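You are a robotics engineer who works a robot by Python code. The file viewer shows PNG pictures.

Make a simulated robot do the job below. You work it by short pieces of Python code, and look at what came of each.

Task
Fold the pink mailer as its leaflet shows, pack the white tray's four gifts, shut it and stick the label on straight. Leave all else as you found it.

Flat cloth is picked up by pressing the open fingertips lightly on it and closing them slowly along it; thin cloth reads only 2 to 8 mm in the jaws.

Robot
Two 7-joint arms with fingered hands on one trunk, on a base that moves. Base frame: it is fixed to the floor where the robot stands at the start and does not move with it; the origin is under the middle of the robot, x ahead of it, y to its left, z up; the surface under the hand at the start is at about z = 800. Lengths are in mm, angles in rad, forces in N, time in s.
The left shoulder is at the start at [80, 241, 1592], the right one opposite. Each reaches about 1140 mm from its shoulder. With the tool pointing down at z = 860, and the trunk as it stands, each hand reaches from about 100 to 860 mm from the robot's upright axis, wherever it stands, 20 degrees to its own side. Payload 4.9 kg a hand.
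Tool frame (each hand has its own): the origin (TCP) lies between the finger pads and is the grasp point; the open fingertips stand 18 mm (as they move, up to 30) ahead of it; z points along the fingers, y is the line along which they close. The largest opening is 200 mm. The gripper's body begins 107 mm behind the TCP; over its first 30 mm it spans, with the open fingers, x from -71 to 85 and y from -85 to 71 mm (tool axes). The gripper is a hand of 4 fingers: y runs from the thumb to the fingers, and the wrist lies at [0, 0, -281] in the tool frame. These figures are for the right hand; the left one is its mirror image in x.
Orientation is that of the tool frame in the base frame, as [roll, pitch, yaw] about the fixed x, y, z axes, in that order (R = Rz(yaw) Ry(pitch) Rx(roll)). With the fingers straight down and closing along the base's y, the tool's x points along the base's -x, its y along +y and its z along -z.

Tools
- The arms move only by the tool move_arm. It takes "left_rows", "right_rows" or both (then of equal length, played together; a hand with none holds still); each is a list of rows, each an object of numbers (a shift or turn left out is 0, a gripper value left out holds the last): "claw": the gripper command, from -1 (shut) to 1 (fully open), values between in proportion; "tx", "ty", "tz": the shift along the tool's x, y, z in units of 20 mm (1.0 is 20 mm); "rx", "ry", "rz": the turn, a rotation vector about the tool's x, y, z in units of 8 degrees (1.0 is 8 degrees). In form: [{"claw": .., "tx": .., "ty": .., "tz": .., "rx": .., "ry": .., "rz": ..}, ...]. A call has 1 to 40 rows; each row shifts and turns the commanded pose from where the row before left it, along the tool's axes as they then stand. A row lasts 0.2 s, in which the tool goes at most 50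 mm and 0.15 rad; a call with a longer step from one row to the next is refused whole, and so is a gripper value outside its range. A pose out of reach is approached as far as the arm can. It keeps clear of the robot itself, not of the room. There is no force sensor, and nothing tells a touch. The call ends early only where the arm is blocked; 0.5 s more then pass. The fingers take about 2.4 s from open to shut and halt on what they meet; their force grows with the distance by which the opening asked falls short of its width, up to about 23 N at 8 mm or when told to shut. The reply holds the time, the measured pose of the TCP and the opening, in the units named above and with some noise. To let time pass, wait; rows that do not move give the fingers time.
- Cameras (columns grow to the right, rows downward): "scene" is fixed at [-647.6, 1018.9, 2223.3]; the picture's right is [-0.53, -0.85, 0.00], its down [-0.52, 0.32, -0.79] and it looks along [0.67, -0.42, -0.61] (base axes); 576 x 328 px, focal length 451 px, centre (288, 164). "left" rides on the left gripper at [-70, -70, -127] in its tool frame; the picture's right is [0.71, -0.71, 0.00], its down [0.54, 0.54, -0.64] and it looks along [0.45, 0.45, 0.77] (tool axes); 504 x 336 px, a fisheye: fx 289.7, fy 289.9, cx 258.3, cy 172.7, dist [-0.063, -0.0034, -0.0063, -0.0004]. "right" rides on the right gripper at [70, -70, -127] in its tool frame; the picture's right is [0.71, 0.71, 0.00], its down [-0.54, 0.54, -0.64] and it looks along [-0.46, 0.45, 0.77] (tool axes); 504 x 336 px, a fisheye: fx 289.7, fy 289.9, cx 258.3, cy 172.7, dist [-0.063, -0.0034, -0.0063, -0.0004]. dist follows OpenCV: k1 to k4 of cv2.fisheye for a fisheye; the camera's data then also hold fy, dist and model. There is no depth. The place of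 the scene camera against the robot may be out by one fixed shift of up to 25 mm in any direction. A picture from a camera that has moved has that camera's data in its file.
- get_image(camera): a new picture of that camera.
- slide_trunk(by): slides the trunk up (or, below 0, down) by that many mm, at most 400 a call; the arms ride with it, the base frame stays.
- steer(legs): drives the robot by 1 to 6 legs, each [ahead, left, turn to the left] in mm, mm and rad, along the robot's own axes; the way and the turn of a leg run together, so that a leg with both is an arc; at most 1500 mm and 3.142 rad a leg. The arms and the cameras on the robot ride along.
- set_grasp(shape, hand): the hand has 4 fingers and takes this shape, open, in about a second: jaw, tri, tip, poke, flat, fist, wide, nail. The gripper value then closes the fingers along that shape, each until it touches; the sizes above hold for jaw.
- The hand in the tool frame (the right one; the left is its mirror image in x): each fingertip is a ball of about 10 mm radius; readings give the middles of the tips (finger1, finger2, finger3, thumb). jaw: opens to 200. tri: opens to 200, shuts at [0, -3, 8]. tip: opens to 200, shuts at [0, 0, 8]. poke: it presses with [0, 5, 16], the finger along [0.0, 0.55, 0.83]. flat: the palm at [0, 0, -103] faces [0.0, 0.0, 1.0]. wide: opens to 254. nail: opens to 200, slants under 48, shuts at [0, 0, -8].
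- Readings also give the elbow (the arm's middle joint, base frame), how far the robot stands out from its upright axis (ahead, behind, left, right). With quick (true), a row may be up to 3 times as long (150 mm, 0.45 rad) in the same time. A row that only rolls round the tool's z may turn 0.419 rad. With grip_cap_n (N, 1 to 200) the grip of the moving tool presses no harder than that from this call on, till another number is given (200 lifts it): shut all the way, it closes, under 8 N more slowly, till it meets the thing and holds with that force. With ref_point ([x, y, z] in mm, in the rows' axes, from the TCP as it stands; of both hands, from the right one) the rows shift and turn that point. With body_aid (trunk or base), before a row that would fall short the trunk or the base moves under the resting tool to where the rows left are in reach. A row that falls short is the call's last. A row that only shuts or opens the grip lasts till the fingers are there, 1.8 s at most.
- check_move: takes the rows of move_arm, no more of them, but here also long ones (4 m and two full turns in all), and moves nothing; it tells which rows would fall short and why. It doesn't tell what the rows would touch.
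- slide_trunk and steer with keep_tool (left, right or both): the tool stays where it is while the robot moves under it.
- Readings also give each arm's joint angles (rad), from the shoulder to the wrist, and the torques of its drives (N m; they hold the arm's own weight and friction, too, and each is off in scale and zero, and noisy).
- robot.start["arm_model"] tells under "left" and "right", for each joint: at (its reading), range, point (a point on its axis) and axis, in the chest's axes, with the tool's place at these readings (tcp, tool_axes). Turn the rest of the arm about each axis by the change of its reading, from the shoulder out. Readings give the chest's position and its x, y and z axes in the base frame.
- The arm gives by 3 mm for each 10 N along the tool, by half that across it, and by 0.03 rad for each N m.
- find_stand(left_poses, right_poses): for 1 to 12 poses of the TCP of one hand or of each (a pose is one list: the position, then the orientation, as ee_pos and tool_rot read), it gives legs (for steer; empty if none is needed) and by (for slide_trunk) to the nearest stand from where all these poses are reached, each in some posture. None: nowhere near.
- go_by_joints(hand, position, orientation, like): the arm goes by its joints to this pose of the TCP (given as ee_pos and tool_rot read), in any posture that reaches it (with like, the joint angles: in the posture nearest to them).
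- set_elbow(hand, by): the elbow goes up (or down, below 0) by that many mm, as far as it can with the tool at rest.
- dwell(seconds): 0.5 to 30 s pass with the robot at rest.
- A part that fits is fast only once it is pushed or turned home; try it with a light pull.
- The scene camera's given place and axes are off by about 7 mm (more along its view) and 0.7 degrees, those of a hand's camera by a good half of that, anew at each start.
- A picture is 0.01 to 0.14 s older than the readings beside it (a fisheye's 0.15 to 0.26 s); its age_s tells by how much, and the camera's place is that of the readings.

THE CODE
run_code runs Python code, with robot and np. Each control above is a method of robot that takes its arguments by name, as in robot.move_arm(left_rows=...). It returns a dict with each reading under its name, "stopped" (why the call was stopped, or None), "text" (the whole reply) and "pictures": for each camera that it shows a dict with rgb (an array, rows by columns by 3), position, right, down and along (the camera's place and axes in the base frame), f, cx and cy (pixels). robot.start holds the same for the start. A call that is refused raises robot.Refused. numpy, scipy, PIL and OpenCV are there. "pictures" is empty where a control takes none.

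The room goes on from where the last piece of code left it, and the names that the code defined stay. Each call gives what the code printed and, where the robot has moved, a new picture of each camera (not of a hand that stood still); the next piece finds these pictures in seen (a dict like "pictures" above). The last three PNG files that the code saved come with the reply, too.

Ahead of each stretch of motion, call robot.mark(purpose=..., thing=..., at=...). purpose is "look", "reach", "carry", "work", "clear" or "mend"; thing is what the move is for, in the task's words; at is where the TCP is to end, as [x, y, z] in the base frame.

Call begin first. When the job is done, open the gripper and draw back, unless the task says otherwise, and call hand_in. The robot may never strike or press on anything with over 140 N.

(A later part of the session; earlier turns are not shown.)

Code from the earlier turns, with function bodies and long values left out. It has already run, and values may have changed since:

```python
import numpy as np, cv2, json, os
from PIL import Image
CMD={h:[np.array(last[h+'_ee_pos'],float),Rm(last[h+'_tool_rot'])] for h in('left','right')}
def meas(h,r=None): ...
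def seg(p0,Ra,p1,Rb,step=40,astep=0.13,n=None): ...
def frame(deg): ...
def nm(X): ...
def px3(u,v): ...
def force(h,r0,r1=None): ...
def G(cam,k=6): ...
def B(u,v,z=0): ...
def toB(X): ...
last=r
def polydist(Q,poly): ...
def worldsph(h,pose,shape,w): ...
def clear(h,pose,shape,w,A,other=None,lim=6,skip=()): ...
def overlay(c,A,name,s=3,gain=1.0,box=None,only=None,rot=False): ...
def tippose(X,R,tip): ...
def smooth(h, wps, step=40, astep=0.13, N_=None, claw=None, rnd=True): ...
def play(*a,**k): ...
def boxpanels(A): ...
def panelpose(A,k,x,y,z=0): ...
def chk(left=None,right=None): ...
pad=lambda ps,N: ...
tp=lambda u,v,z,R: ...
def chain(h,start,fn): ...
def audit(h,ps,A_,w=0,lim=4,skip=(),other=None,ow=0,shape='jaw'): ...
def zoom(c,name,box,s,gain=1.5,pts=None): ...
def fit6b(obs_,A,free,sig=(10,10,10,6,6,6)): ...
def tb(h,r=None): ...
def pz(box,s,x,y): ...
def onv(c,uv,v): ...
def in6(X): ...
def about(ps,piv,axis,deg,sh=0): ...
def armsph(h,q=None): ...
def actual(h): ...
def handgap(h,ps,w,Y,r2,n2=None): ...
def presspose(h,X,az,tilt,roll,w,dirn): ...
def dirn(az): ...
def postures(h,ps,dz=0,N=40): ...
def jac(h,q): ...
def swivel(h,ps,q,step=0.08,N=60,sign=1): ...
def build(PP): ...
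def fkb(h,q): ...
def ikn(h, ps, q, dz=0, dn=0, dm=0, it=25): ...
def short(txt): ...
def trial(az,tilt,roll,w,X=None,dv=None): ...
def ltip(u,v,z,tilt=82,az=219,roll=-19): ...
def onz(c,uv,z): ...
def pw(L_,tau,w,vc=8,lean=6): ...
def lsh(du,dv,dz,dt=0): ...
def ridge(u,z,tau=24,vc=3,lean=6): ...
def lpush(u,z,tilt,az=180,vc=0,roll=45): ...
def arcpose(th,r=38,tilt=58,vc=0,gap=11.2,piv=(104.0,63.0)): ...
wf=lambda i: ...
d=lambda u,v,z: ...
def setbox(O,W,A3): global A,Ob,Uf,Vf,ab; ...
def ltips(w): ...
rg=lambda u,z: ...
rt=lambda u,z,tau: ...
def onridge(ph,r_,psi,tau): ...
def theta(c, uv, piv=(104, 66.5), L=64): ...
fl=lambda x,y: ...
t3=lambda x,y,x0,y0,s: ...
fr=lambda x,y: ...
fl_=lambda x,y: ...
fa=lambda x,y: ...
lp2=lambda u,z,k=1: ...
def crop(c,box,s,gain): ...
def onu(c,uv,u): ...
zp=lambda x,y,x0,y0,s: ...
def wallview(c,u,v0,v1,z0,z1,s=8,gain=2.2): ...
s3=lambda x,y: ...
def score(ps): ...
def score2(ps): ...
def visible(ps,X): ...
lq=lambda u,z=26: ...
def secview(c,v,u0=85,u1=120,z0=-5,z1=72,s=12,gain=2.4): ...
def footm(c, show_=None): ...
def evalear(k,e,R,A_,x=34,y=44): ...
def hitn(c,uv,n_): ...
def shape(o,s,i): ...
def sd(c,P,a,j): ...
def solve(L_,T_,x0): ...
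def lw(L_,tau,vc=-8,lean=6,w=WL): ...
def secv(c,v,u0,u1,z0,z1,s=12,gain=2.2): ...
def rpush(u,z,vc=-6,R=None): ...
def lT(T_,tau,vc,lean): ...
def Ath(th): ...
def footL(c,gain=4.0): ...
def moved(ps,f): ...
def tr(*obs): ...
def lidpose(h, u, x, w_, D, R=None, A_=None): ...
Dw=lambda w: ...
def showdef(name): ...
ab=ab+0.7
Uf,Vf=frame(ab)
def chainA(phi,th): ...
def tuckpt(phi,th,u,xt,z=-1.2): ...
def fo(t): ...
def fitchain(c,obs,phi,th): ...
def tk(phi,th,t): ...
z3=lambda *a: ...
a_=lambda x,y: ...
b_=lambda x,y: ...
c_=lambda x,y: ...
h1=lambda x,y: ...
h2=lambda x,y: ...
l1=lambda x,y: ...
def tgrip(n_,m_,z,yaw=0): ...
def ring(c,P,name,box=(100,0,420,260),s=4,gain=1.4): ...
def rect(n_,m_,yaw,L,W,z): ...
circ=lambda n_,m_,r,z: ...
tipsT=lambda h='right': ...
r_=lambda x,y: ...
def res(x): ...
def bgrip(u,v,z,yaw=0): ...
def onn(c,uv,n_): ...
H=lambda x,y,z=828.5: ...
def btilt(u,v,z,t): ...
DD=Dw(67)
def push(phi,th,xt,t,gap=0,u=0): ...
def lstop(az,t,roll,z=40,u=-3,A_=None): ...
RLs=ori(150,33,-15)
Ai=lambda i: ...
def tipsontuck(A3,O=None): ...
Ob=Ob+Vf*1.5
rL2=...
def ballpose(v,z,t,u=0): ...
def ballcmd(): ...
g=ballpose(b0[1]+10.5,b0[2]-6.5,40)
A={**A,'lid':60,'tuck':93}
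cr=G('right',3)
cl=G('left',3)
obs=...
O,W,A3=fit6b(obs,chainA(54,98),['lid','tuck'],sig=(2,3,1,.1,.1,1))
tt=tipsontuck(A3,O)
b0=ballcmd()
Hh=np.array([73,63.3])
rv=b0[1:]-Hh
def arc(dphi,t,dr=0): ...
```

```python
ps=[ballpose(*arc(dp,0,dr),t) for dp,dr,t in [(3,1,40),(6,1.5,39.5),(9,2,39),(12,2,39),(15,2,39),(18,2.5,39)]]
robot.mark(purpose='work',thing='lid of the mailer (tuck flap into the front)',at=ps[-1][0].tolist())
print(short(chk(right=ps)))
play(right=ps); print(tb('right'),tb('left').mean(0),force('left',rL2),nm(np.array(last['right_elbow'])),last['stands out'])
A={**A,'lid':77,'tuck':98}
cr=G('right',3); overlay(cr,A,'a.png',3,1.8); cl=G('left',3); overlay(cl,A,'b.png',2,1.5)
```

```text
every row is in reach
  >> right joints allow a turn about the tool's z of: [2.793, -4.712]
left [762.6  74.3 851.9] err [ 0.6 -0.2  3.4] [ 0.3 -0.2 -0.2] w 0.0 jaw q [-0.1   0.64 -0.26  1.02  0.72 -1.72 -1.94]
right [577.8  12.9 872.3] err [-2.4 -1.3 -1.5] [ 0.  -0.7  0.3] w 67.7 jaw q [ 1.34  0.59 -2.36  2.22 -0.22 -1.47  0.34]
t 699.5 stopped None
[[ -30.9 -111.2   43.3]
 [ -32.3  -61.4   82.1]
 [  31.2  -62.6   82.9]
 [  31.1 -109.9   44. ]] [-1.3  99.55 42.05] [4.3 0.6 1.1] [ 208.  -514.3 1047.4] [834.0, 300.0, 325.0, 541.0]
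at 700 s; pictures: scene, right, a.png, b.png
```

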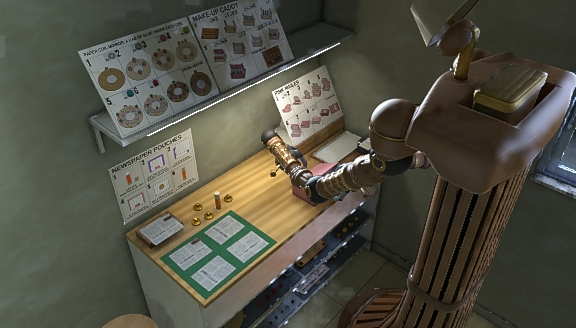

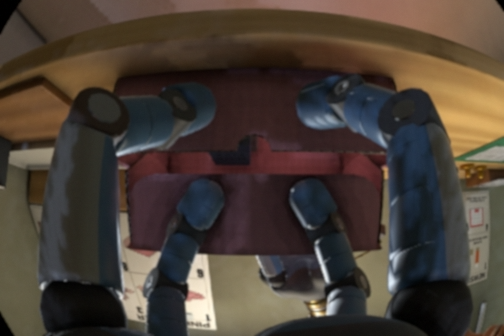

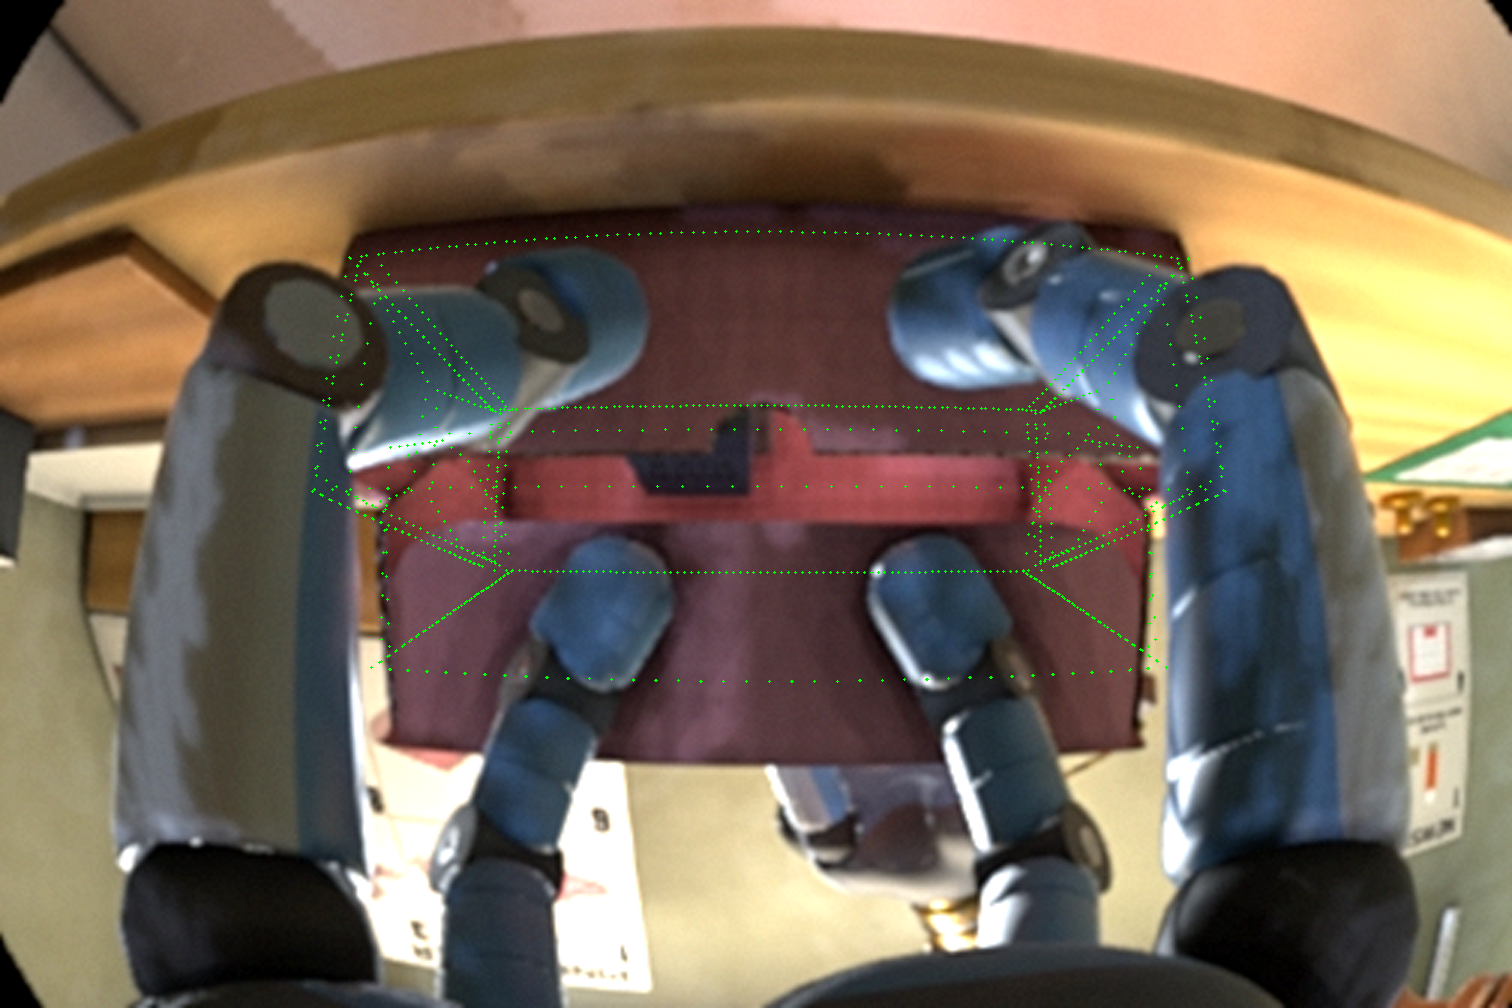

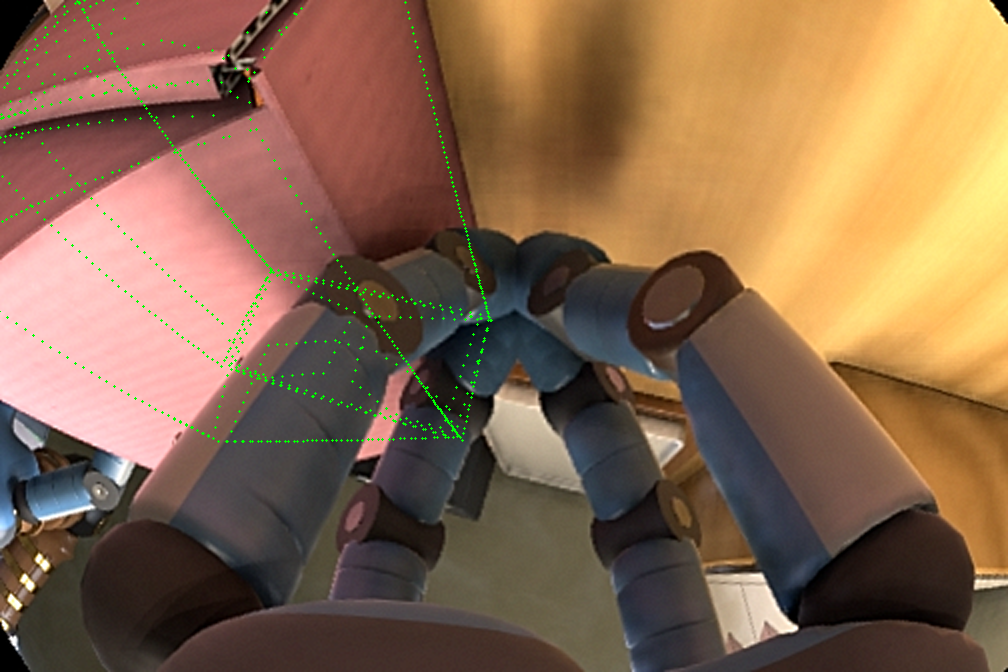

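```python
cr=G('right',8)
a=crop(cr,(105,135,185,260),8,2.6); b=crop(cr,(325,135,405,260),8,2.6); Image.fromarray(np.hstack([a,b])).save('a.png')
cl=G('left',5); zoom(cl,'b.png',(0,0,200,130),7,1.4)
cs=G('scene',6); zoom(cs,'c.png',(280,145,360,220),14,1.3)
obs=[(cr,('tuck',93,0),(393,742)),(cr,('tuck',-93,0),(1135,745)),(cr,('tuck',0,57),(768,523)),(cr,('F',0,63.5),(768,452)),(cr,('F',-106,0),(352,238)),(cr,('F',106,0),(1180,238)),(cl,('lid',-98.5,0),z3(260,106,0,0,2))]
O,W,A3=fit6b(obs,chainA(62,104),['lid','tuck'],sig=(2,3,5,.1,.1,1))
tt=tipsontuck(A3,O); print(tt,toB(panelpose(A3,'tuck',0,57)[0]).round(1))
```

```text
d [ 0.8 -4.  -4.7 -0.  -0.  -0.2] {'lid': 65.6, 'tuck': 96.4} rms 0.81 [1.2, 0.3, -0.2, -0.6, -0.4, -0.0, -0.3, 1.5, 1.1, -1.2, -0.8, -0.5, -0.7, 1.0]
[[-31.7  98.9 -30.9]
 [-33.1  43.8  -0.1]
 [ 30.4  43.5  -1.6]
 [ 30.3  97.8 -29.9]] [ -0.  -62.5  74.5]
at 700 s; pictures: a.png, b.png, c.png
```

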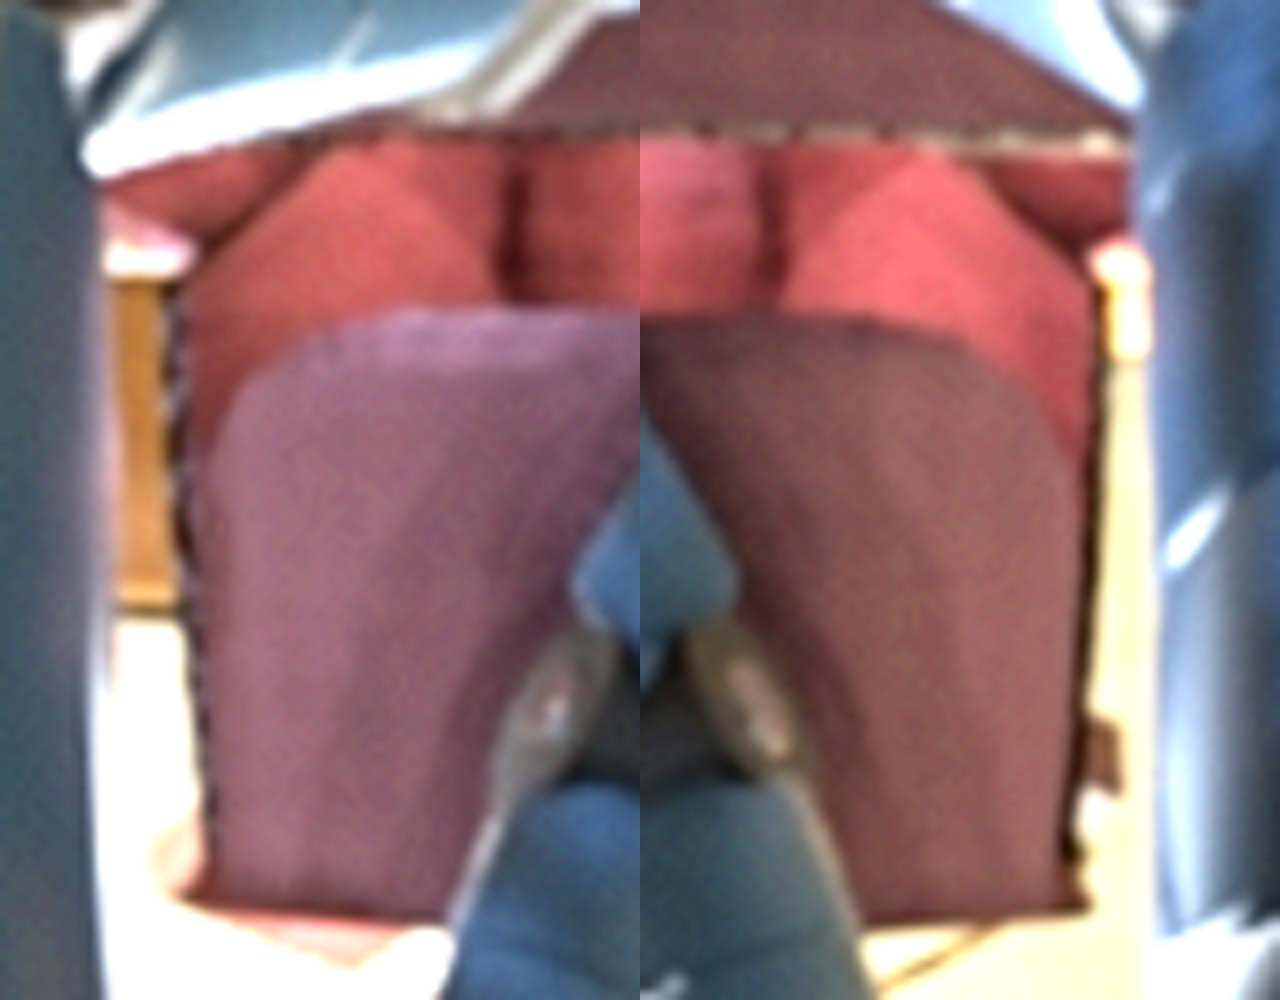

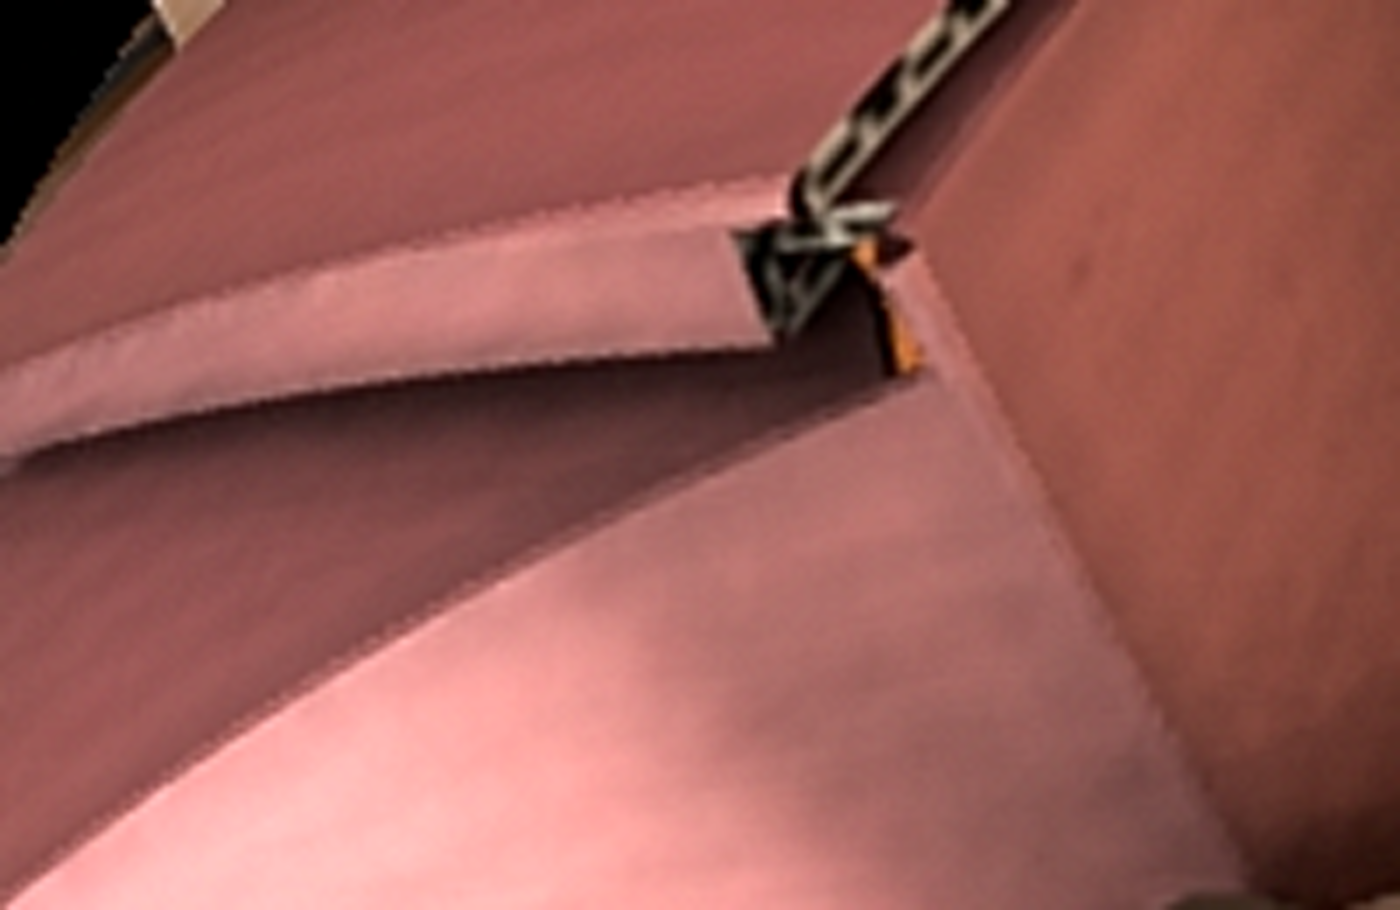

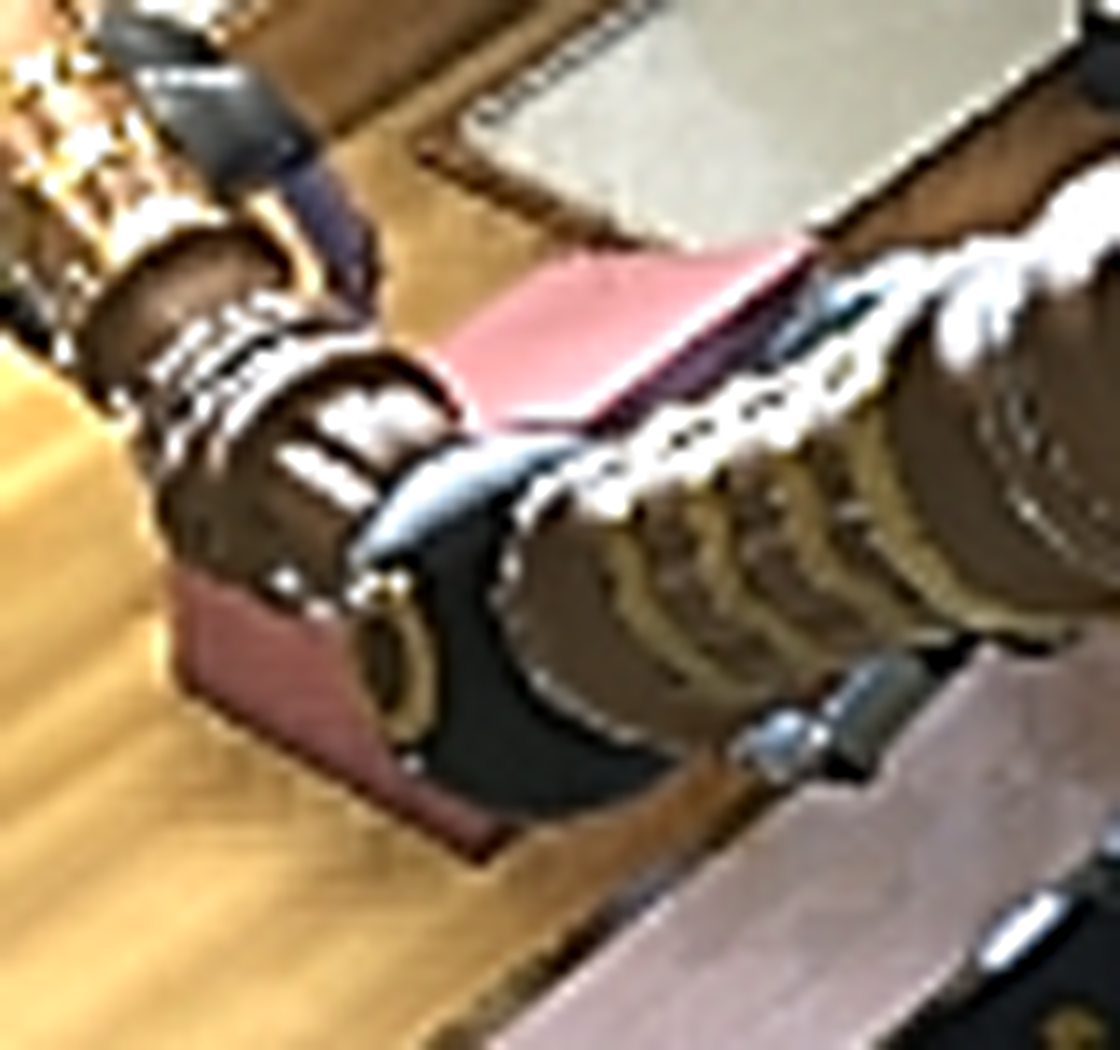

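```python
A={**A,'lid':66,'tuck':106}
overlay(cl,A,'b.png',2,1.5)
def gapto(h,ps,A_,keys,w=0):
    X,rad,names=worldsph(h,ps,'jaw',w); Xb=toB(X); best=(1e9,)
    for k in keys:
        M,poly=boxpanels(A_)[k]; Lc=(Xb-M[:3,3])@M[:3,:3]; dd=np.hypot(polydist(Lc[:,:2],poly),Lc[:,2]+1.2)-rad-1.2; i=dd.argmin()
        if dd[i]<best[0]: best=(round(dd[i],1),k,names[i])
    return best
print(gapto('left',meas('left'),A,['B','lid']), toB(meas('left')[0]+meas('left')[1]@[0,0,9]).round(1))
trk=[]
for z in (50,58,66,74,80,85):
    for v in np.arange(110,40,-.5):
        if gapto('left',tp(0,v,z,RLs),A,['B','lid'])[0]<0: break
    trk.append((v,z)); print(z,v,gapto('left',tp(0,v,z,RLs),A,['B','lid']))
for v in (55,40,20,5):
    for ph in (61,74):
        for z in np.arange(140,70,-.5):
            if gapto('left',tp(0,v,z,RLs),chainA(ph,100),['lid'])[0]<0: break
        print(v,ph,z,end='; ')
```

```text
(np.float64(0.4), 'B', 'f1m') [ -2.7 100.5  41.3]
50 99.0 (np.float64(-0.4), 'B', 'f1m')
58 96.5 (np.float64(-0.5), 'B', 'f1d')
66 94.0 (np.float64(-0.1), 'B', 'f1d')
74 90.0 (np.float64(-0.4), 'lid', 'f1tip')
80 81.5 (np.float64(-0.1), 'lid', 'f1tip')
85 72.5 (np.float64(-0.1), 'lid', 'f1tip')
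55 61 94.5; 55 74 86.5; 40 61 103.0; 40 74 90.5; 20 61 114.0; 20 74 96.5; 5 61 122.5; 5 74 100.5;
at 700 s; pictures: b.png
```

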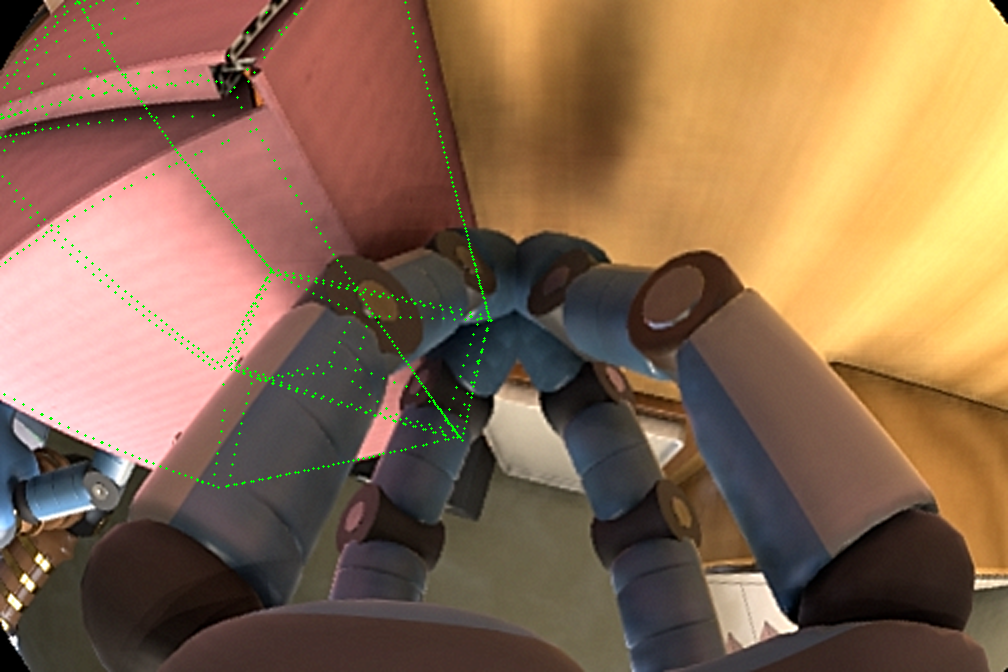

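```python
wp=[(99,50),(96.5,58),(94,66),(90,74),(82,80),(72.5,85),(58,91.5),(46,96)]
lp=smooth('left',[tp(0,v-.3,z-2.2,RLs) for v,z in wp],step=12)
robot.mark(purpose='work',thing='lid of the mailer (press it down)',at=lp[-1][0].tolist())
print(len(lp),short(chk(left=lp)))
play(left=lp); print(tb('right'),tb('left'),force('left',rL2))
A={**A,'lid':68,'tuck':105}
cr=G('right',4); overlay(cr,A,'a.png',3,1.8,box=(90,50,420,280)); cl=G('left',3); overlay(cl,A,'b.png',2,1.3)
```

```text
8 every row is in reach
  >> left joints allow a turn about the tool's z of: [1.222, -4.887]
left [709.6  56.2 907.6] err [-1.1 -0.3  3.3] [ 0.4 -0.3 -0. ] w 0.0 jaw q [-0.09  0.51 -0.27  1.37  0.73 -1.88 -1.78]
right [578.2  12.7 871.7] err [-2.  -1.5 -2.1] [-0.1 -0.3  0.2] w 67.7 jaw q [ 1.34  0.59 -2.35  2.22 -0.22 -1.47  0.34]
t 701.6 stopped None
[[ -30.6 -111.    42.9]
 [ -30.6  -62.1   81.4]
 [  30.4  -62.5   81.2]
 [  31.4 -109.8   43.5]] [[ -4.1  37.1  96.2]
 [  5.9  37.8 102.7]
 [  8.3  50.1  99.4]
 [ -4.   48.6  93.8]] [3.9 0.1 3.3]
at 702 s; pictures: scene, left, a.png, b.png
```

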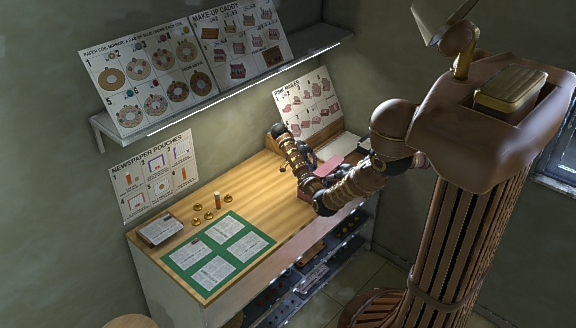

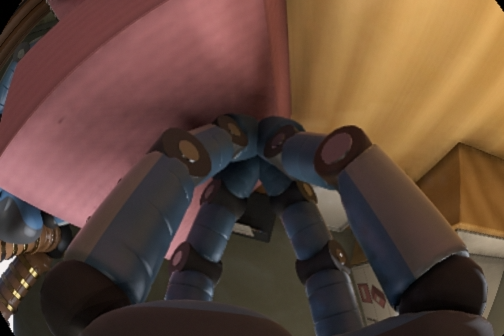

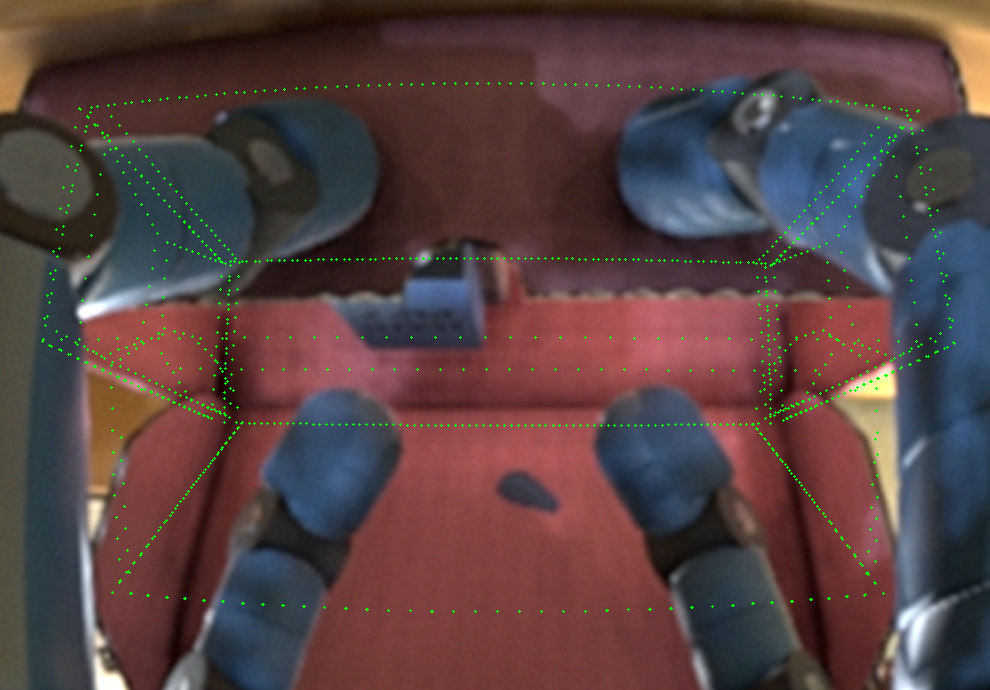

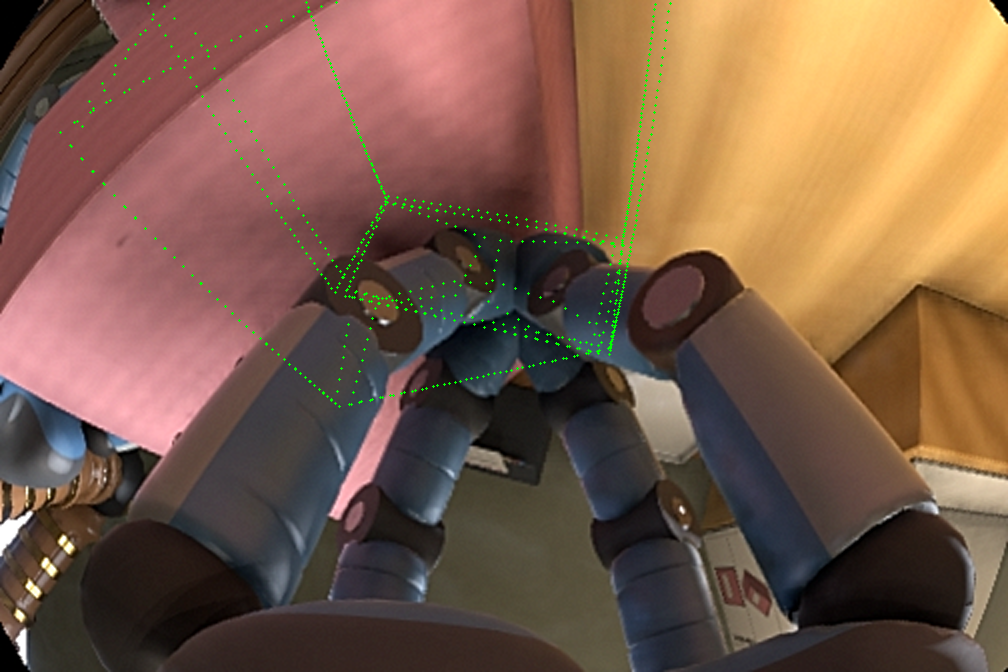

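```python
cr=G('right',6); zoom(cr,'a.png',(0,0,504,336),3,1.8); cl=G('left',4); zoom(cl,'b.png',(0,0,504,336),3,1.3); cs=G('scene',6); zoom(cs,'c.png',(270,130,380,230),10,1.3)
```

```text
at 702 s; pictures: a.png, b.png, c.png
```

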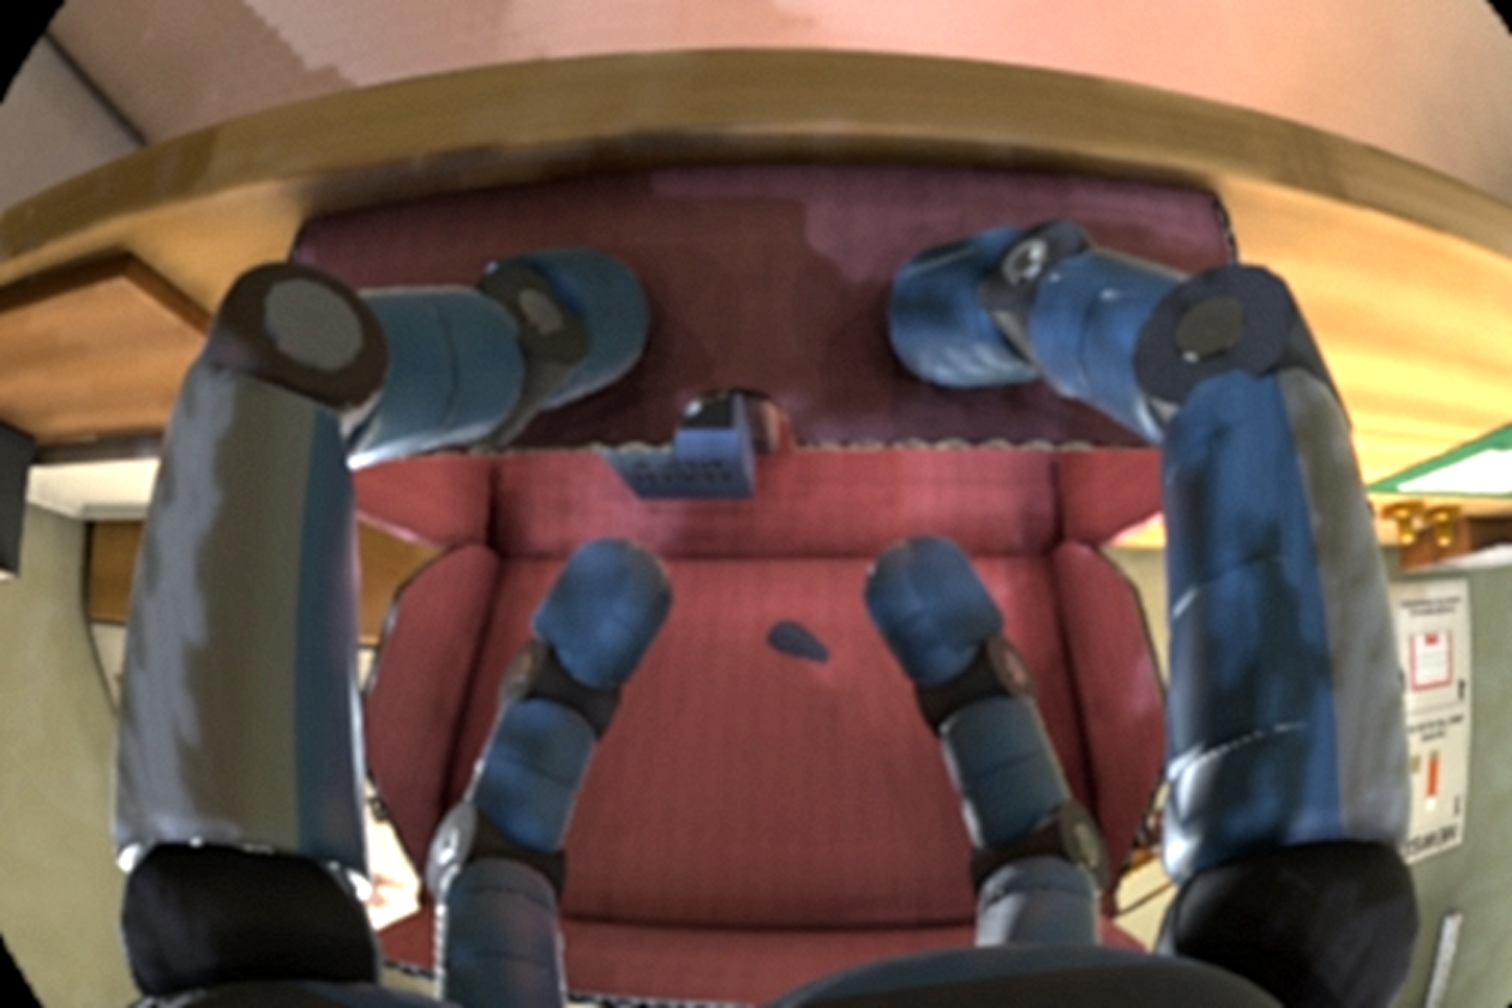

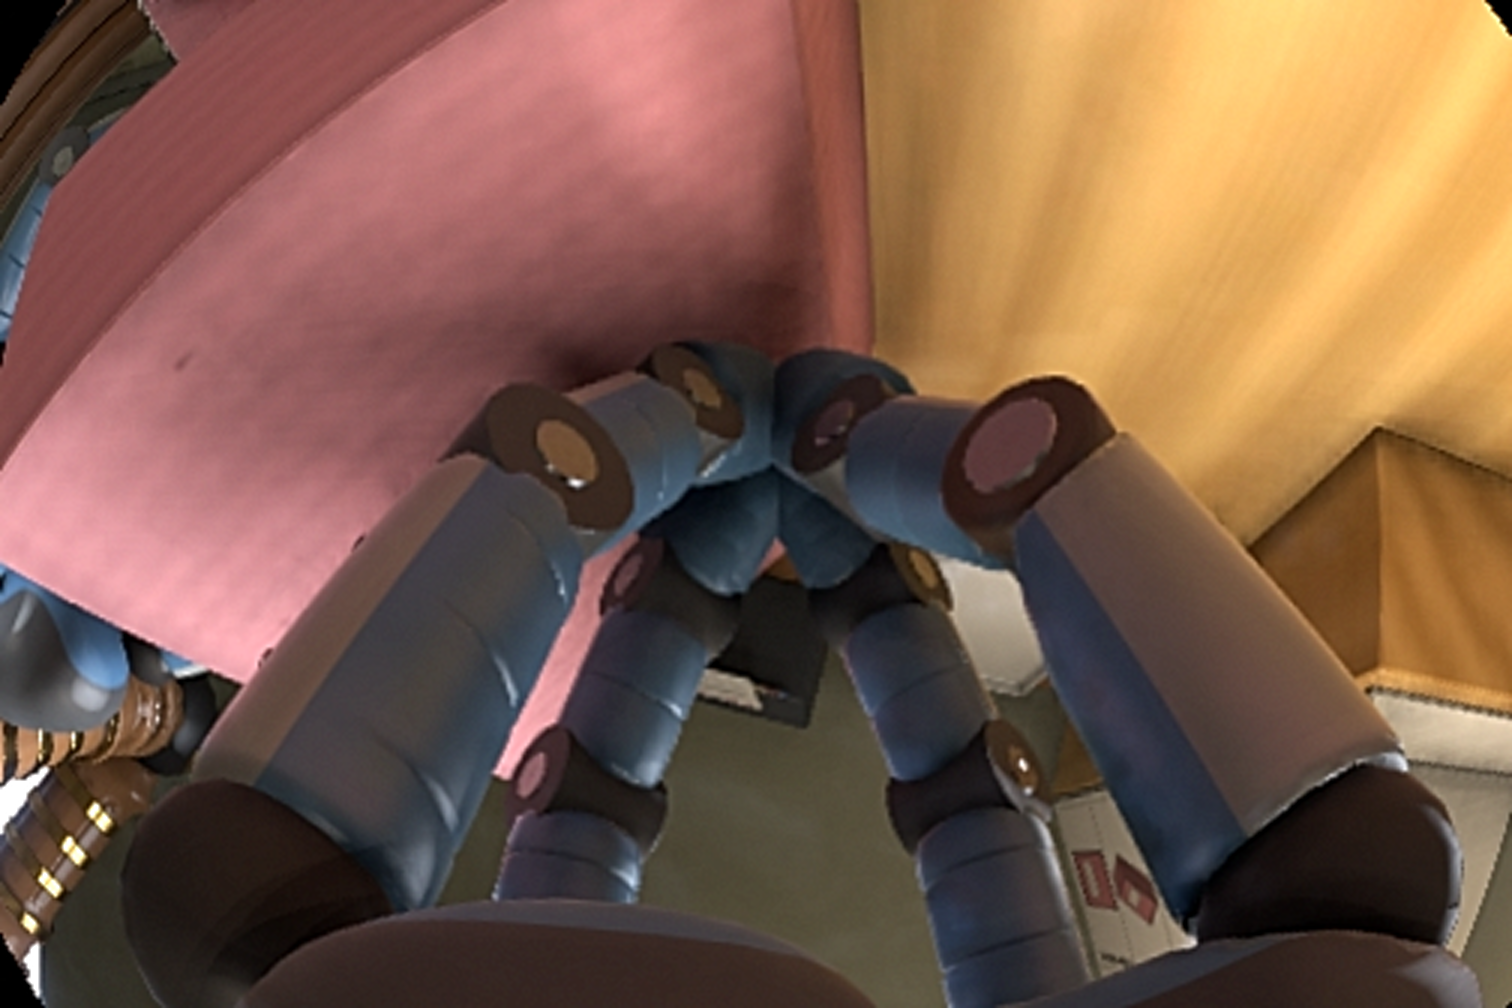

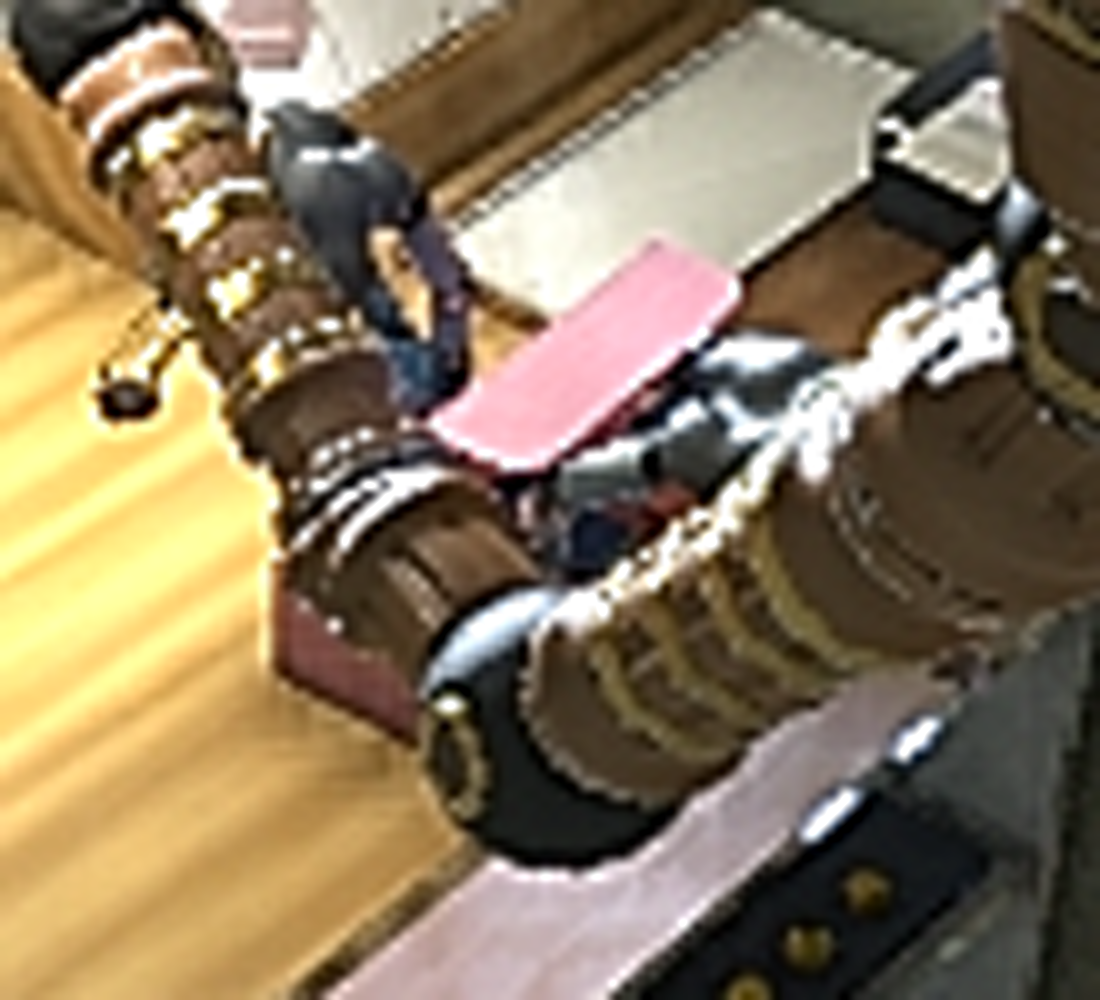

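```python
Ob_old=Ob.copy(); ab_old=ab
obs=[(cr,('F',-106,0),(305,222)),(cr,('F',106,0),(1215,195)),(cr,('F',0,63.5),(735,447)),(cr,('lid',98.5,0),(497,553)),(cr,('lid',-98.5,0),(1058,553)),(cr,('lid',0,130),(760,921)),(cr,('tuck',0,57),(740,1008)),(cr,('dR',-103,53),(365,800)),(cl,('dL',103,53),(55,188))]
Ob=Ob_old-Vf*24
O,W,A3=fit6b(obs,chainA(35,58),['lid','tuck'],sig=(8,8,2,.1,.1,4))
setbox(O,W,A3)
print([onz(cl,px3(*p),-2.5).round(1) for p in [(859,0),(874,340)]],[onz(cl,px3(*p),64).round(1) for p in [(793,0),(828,340)]])
overlay(cr,A,'a.png',2,1.8); overlay(cl,A,'b.png',2,1.3)
print(tb('right'),tb('left'),clear('right',meas('right'),'jaw',67,A,lim=25),clear('left',meas('left'),'jaw',0,A,lim=10))
```

```text
d [ 1.6 -3.6 -2.1 -0.1 -0.2  2.5] {'lid': 32.6, 'tuck': 63.6} rms 3.58 [1.8, -2.2, -1.2, -1.4, 1.3, -1.0, 0.7, 2.3, -2.1, 0.5, 1.8, 5.2, 3.2, -0.1, 0.6, -9.6, 0.0, 8.6]
box [ 625.5 -136.8  803. ] 18.7
[array([-37.1,  68.8,  -2.5]), array([105. ,  68.6,  -2.5])] [array([-79.4,  75.1,  64. ]), array([ 8.6, 74.1, 64. ])]
[[-35.9 -81.9  42.9]
 [-33.7 -33.1  81.4]
 [ 27.2 -36.1  81.2]
 [ 26.1 -83.5  43.5]] [[ -2.9  64.9  96.2]
 [  7.2  65.1 102.7]
 [ 10.1  77.3  99.4]
 [ -2.3  76.4  93.8]] [('F', 'f1tip', -3), ('F', 'thtip', 0), ('F', 'f1d', 2), ('F', 'thd', 5), ('F', 'f1m', 16), ('tuck', 'f2p', 19), ('F', 'thm', 20), ('tuck', 'f3p', 21)] [('lid', 'f1tip', -6), ('lid', 'f1d', -5), ('lid', 'f1m', -3), ('lid', 'f2tip', -2), ('lid', 'f2d', 0), ('lid', 'thtip', 5), ('lid', 'f2m', 6), ('lid', 'f3tip', 8), ('lid', 'thd', 9), ('lid', 'f1p', 9)]
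at 702 s; pictures: a.png, b.png
```

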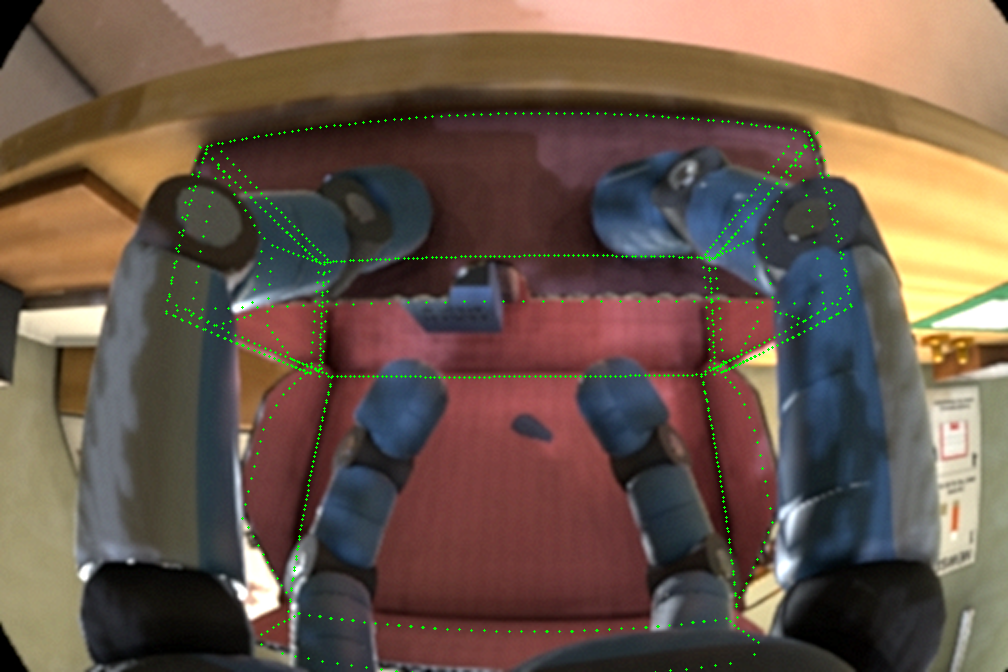

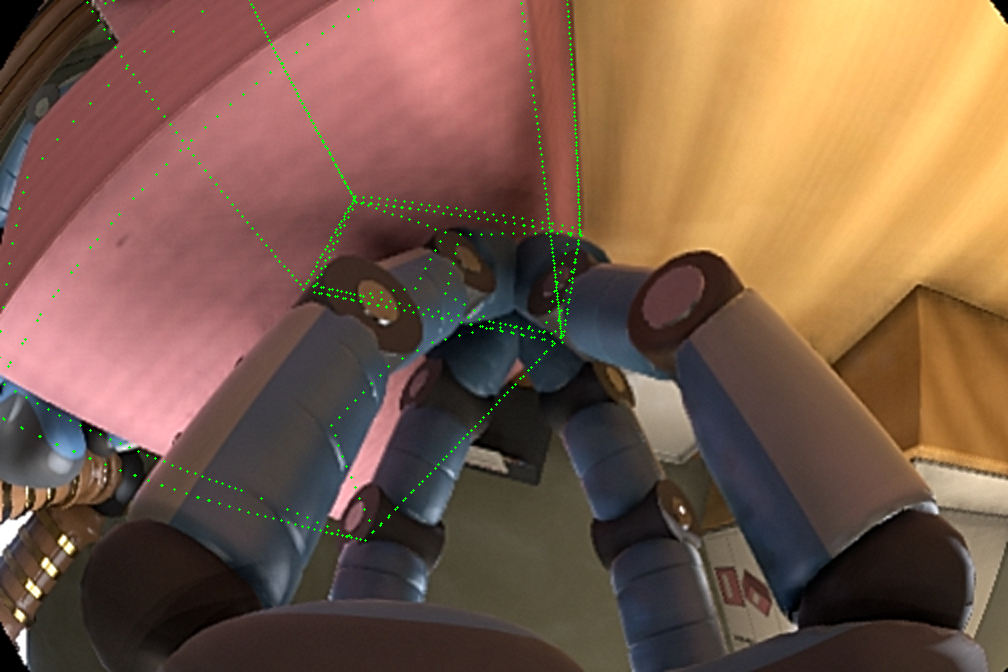

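```python
Ob=Ob_old.copy(); ab=ab_old; Uf,Vf=frame(ab); A={**chainA(26,60)}
def Bpos(phi,th,xt,gap=0): return toB(tuckpt(phi,th,0,xt,-2.4-10-gap))[1:]
def frontpose(v,z,t,u=0):
    R=fo(t); yb=R@np.array([-1,1,0])/2**.5; return tippose(B(u,v,z)+yb*DD/2,R,[0,0,8])
def pushB(phi,th,xt,t,dr=0,gap=0):
    b=Bpos(phi,th,xt,gap); r=b-Hh; return frontpose(*(b-r/np.hypot(*r)*dr),t)
lp=smooth('left',[tp(0,72,97,RLs),tp(-1,100,82,RLs),tp(-3,103,55,RLs),tp(-3,100.5,38,RLs)],step=14)
p0=CMD['right']; p1=(p0[0]+Vf*26.5,p0[1])
rp=[tuple(p0)]*3+seg(*p0,*p1,n=5); N_=max(len(lp),len(rp)); lp=pad(lp,N_); rp=pad(rp,N_)
print(N_,short(chk(left=lp,right=rp)),clear('right',p1,'jaw',67,A,lim=20))
rw2=[frontpose(-104,56,38),frontpose(-118,110,33),frontpose(-112,175,27),frontpose(-80,212,22),pushB(26,60,47,19,gap=22)]
rp2=chain('right',p1,lambda:smooth('right',rw2,step=24)); audit('right',rp2,A,67,lim=10,other=[lp[-1]],ow=0)
KB=[(27,60,47,18,0),(42,63,43,17,0),(52,75,38,17,1),(59,91,33,19,4),(65,97,32,23,4),(71,97,32,29,4)]
for k in KB:
    q=pushB(*k[:4]); A_=chainA(k[0],k[1]); print(k,Bpos(*k[:3]).round(1),clear('right',q,'jaw',67,A_,lim=9,other=('left',lp[-1],'jaw',0))[:6])
```

```text
8 every row is in reach [('F', 'thtip', -3), ('F', 'f1tip', -3), ('F', 'f1d', 2), ('F', 'thd', 2), ('F', 'thm', 17), ('F', 'f1m', 17)]
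   right 5 [ -0. -90. 188.] [('tuck', 'f2tip', 10), ('tuck', 'f3tip', 10)]
(27, 60, 47, 18, 0) [-32.3 193.9] [('tuck', 'f1tip', 0), ('tuck', 'thtip', 0), ('tuck', 'thd', 4), ('tuck', 'f1d', 4)]
(42, 63, 43, 17, 0) [-58.7 160.7] [('tuck', 'f1tip', 0), ('tuck', 'thtip', 0), ('tuck', 'thd', 5), ('tuck', 'f1d', 5)]
(52, 75, 38, 17, 1) [-67.2 130.3] [('tuck', 'f1tip', 0), ('tuck', 'thtip', 0), ('lid', 'f2tip', 4), ('lid', 'f3tip', 4), ('tuck', 'thd', 6), ('tuck', 'f1d', 6)]
(59, 91, 33, 19, 4) [-65.6 107.8] [('tuck', 'f1tip', 0), ('tuck', 'thtip', 0), ('lid', 'f2tip', 2), ('lid', 'f3tip', 2), ('tuck', 'thd', 5), ('tuck', 'f1d', 5)]
(65, 97, 32, 23, 4) [-66.5  91.6] [('lid', 'f2tip', 0), ('lid', 'f3tip', 0), ('tuck', 'f1tip', 0), ('tuck', 'thtip', 0), ('lid', 'f3d', 5), ('lid', 'f2d', 5)]
(71, 97, 32, 29, 4) [-68.7  76.9] [('lid', 'f2tip', 0), ('lid', 'f3tip', 0), ('tuck', 'f1tip', 0), ('tuck', 'thtip', 0), ('F', 'f1tip', 4), ('F', 'thtip', 4)]
at 702 s; pictures: scene
```

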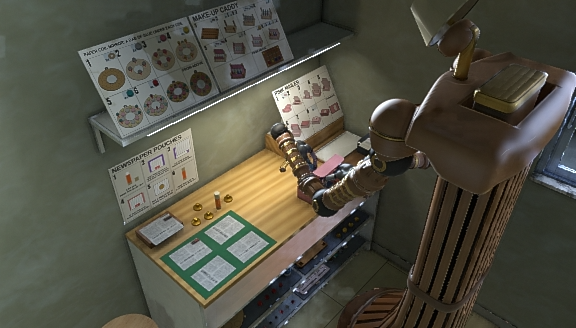

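```python
p1=(p0[0]+Vf*25.5,p0[1]); rp=pad([tuple(p0)]*3+seg(*p0,*p1,n=5),N_)
robot.mark(purpose='mend',thing='mailer (push it back from the bench edge)',at=p1[0].tolist())
play(left=lp,right=rp); print(tb('right'),tb('left').mean(0),nm(np.array(last['right_elbow'])))
cr=G('right',4); overlay(cr,A,'a.png',2,1.8); cl=G('left',3); overlay(cl,A,'b.png',2,1.3)
```

```text
>> left joints allow a turn about the tool's z of: [1.047, -5.236]
  >> right joints allow a turn about the tool's z of: [2.967, -4.712]
left [761.8  74.4 851. ] err [-0.7 -0.3  2.5] [ 0.3 -0.2 -0.1] w 0.0 jaw q [-0.09  0.63 -0.27  1.03  0.73 -1.72 -1.94]
right [603.4  19.5 872.2] err [-1.3 -1.8 -1.6] [-0.3 -0.2  0. ] w 67.7 jaw q [ 1.32  0.56 -2.28  2.18 -0.18 -1.45  0.28]
t 704.4 stopped None
[[-30.1 -84.9  43.3]
 [-30.1 -35.9  81.7]
 [ 31.  -36.4  81.7]
 [ 31.9 -83.9  44.1]] [-1.375 98.6   41.45 ] [ 210.8 -501.4 1042.8]
at 704 s; pictures: scene, right, left, a.png, b.png
```

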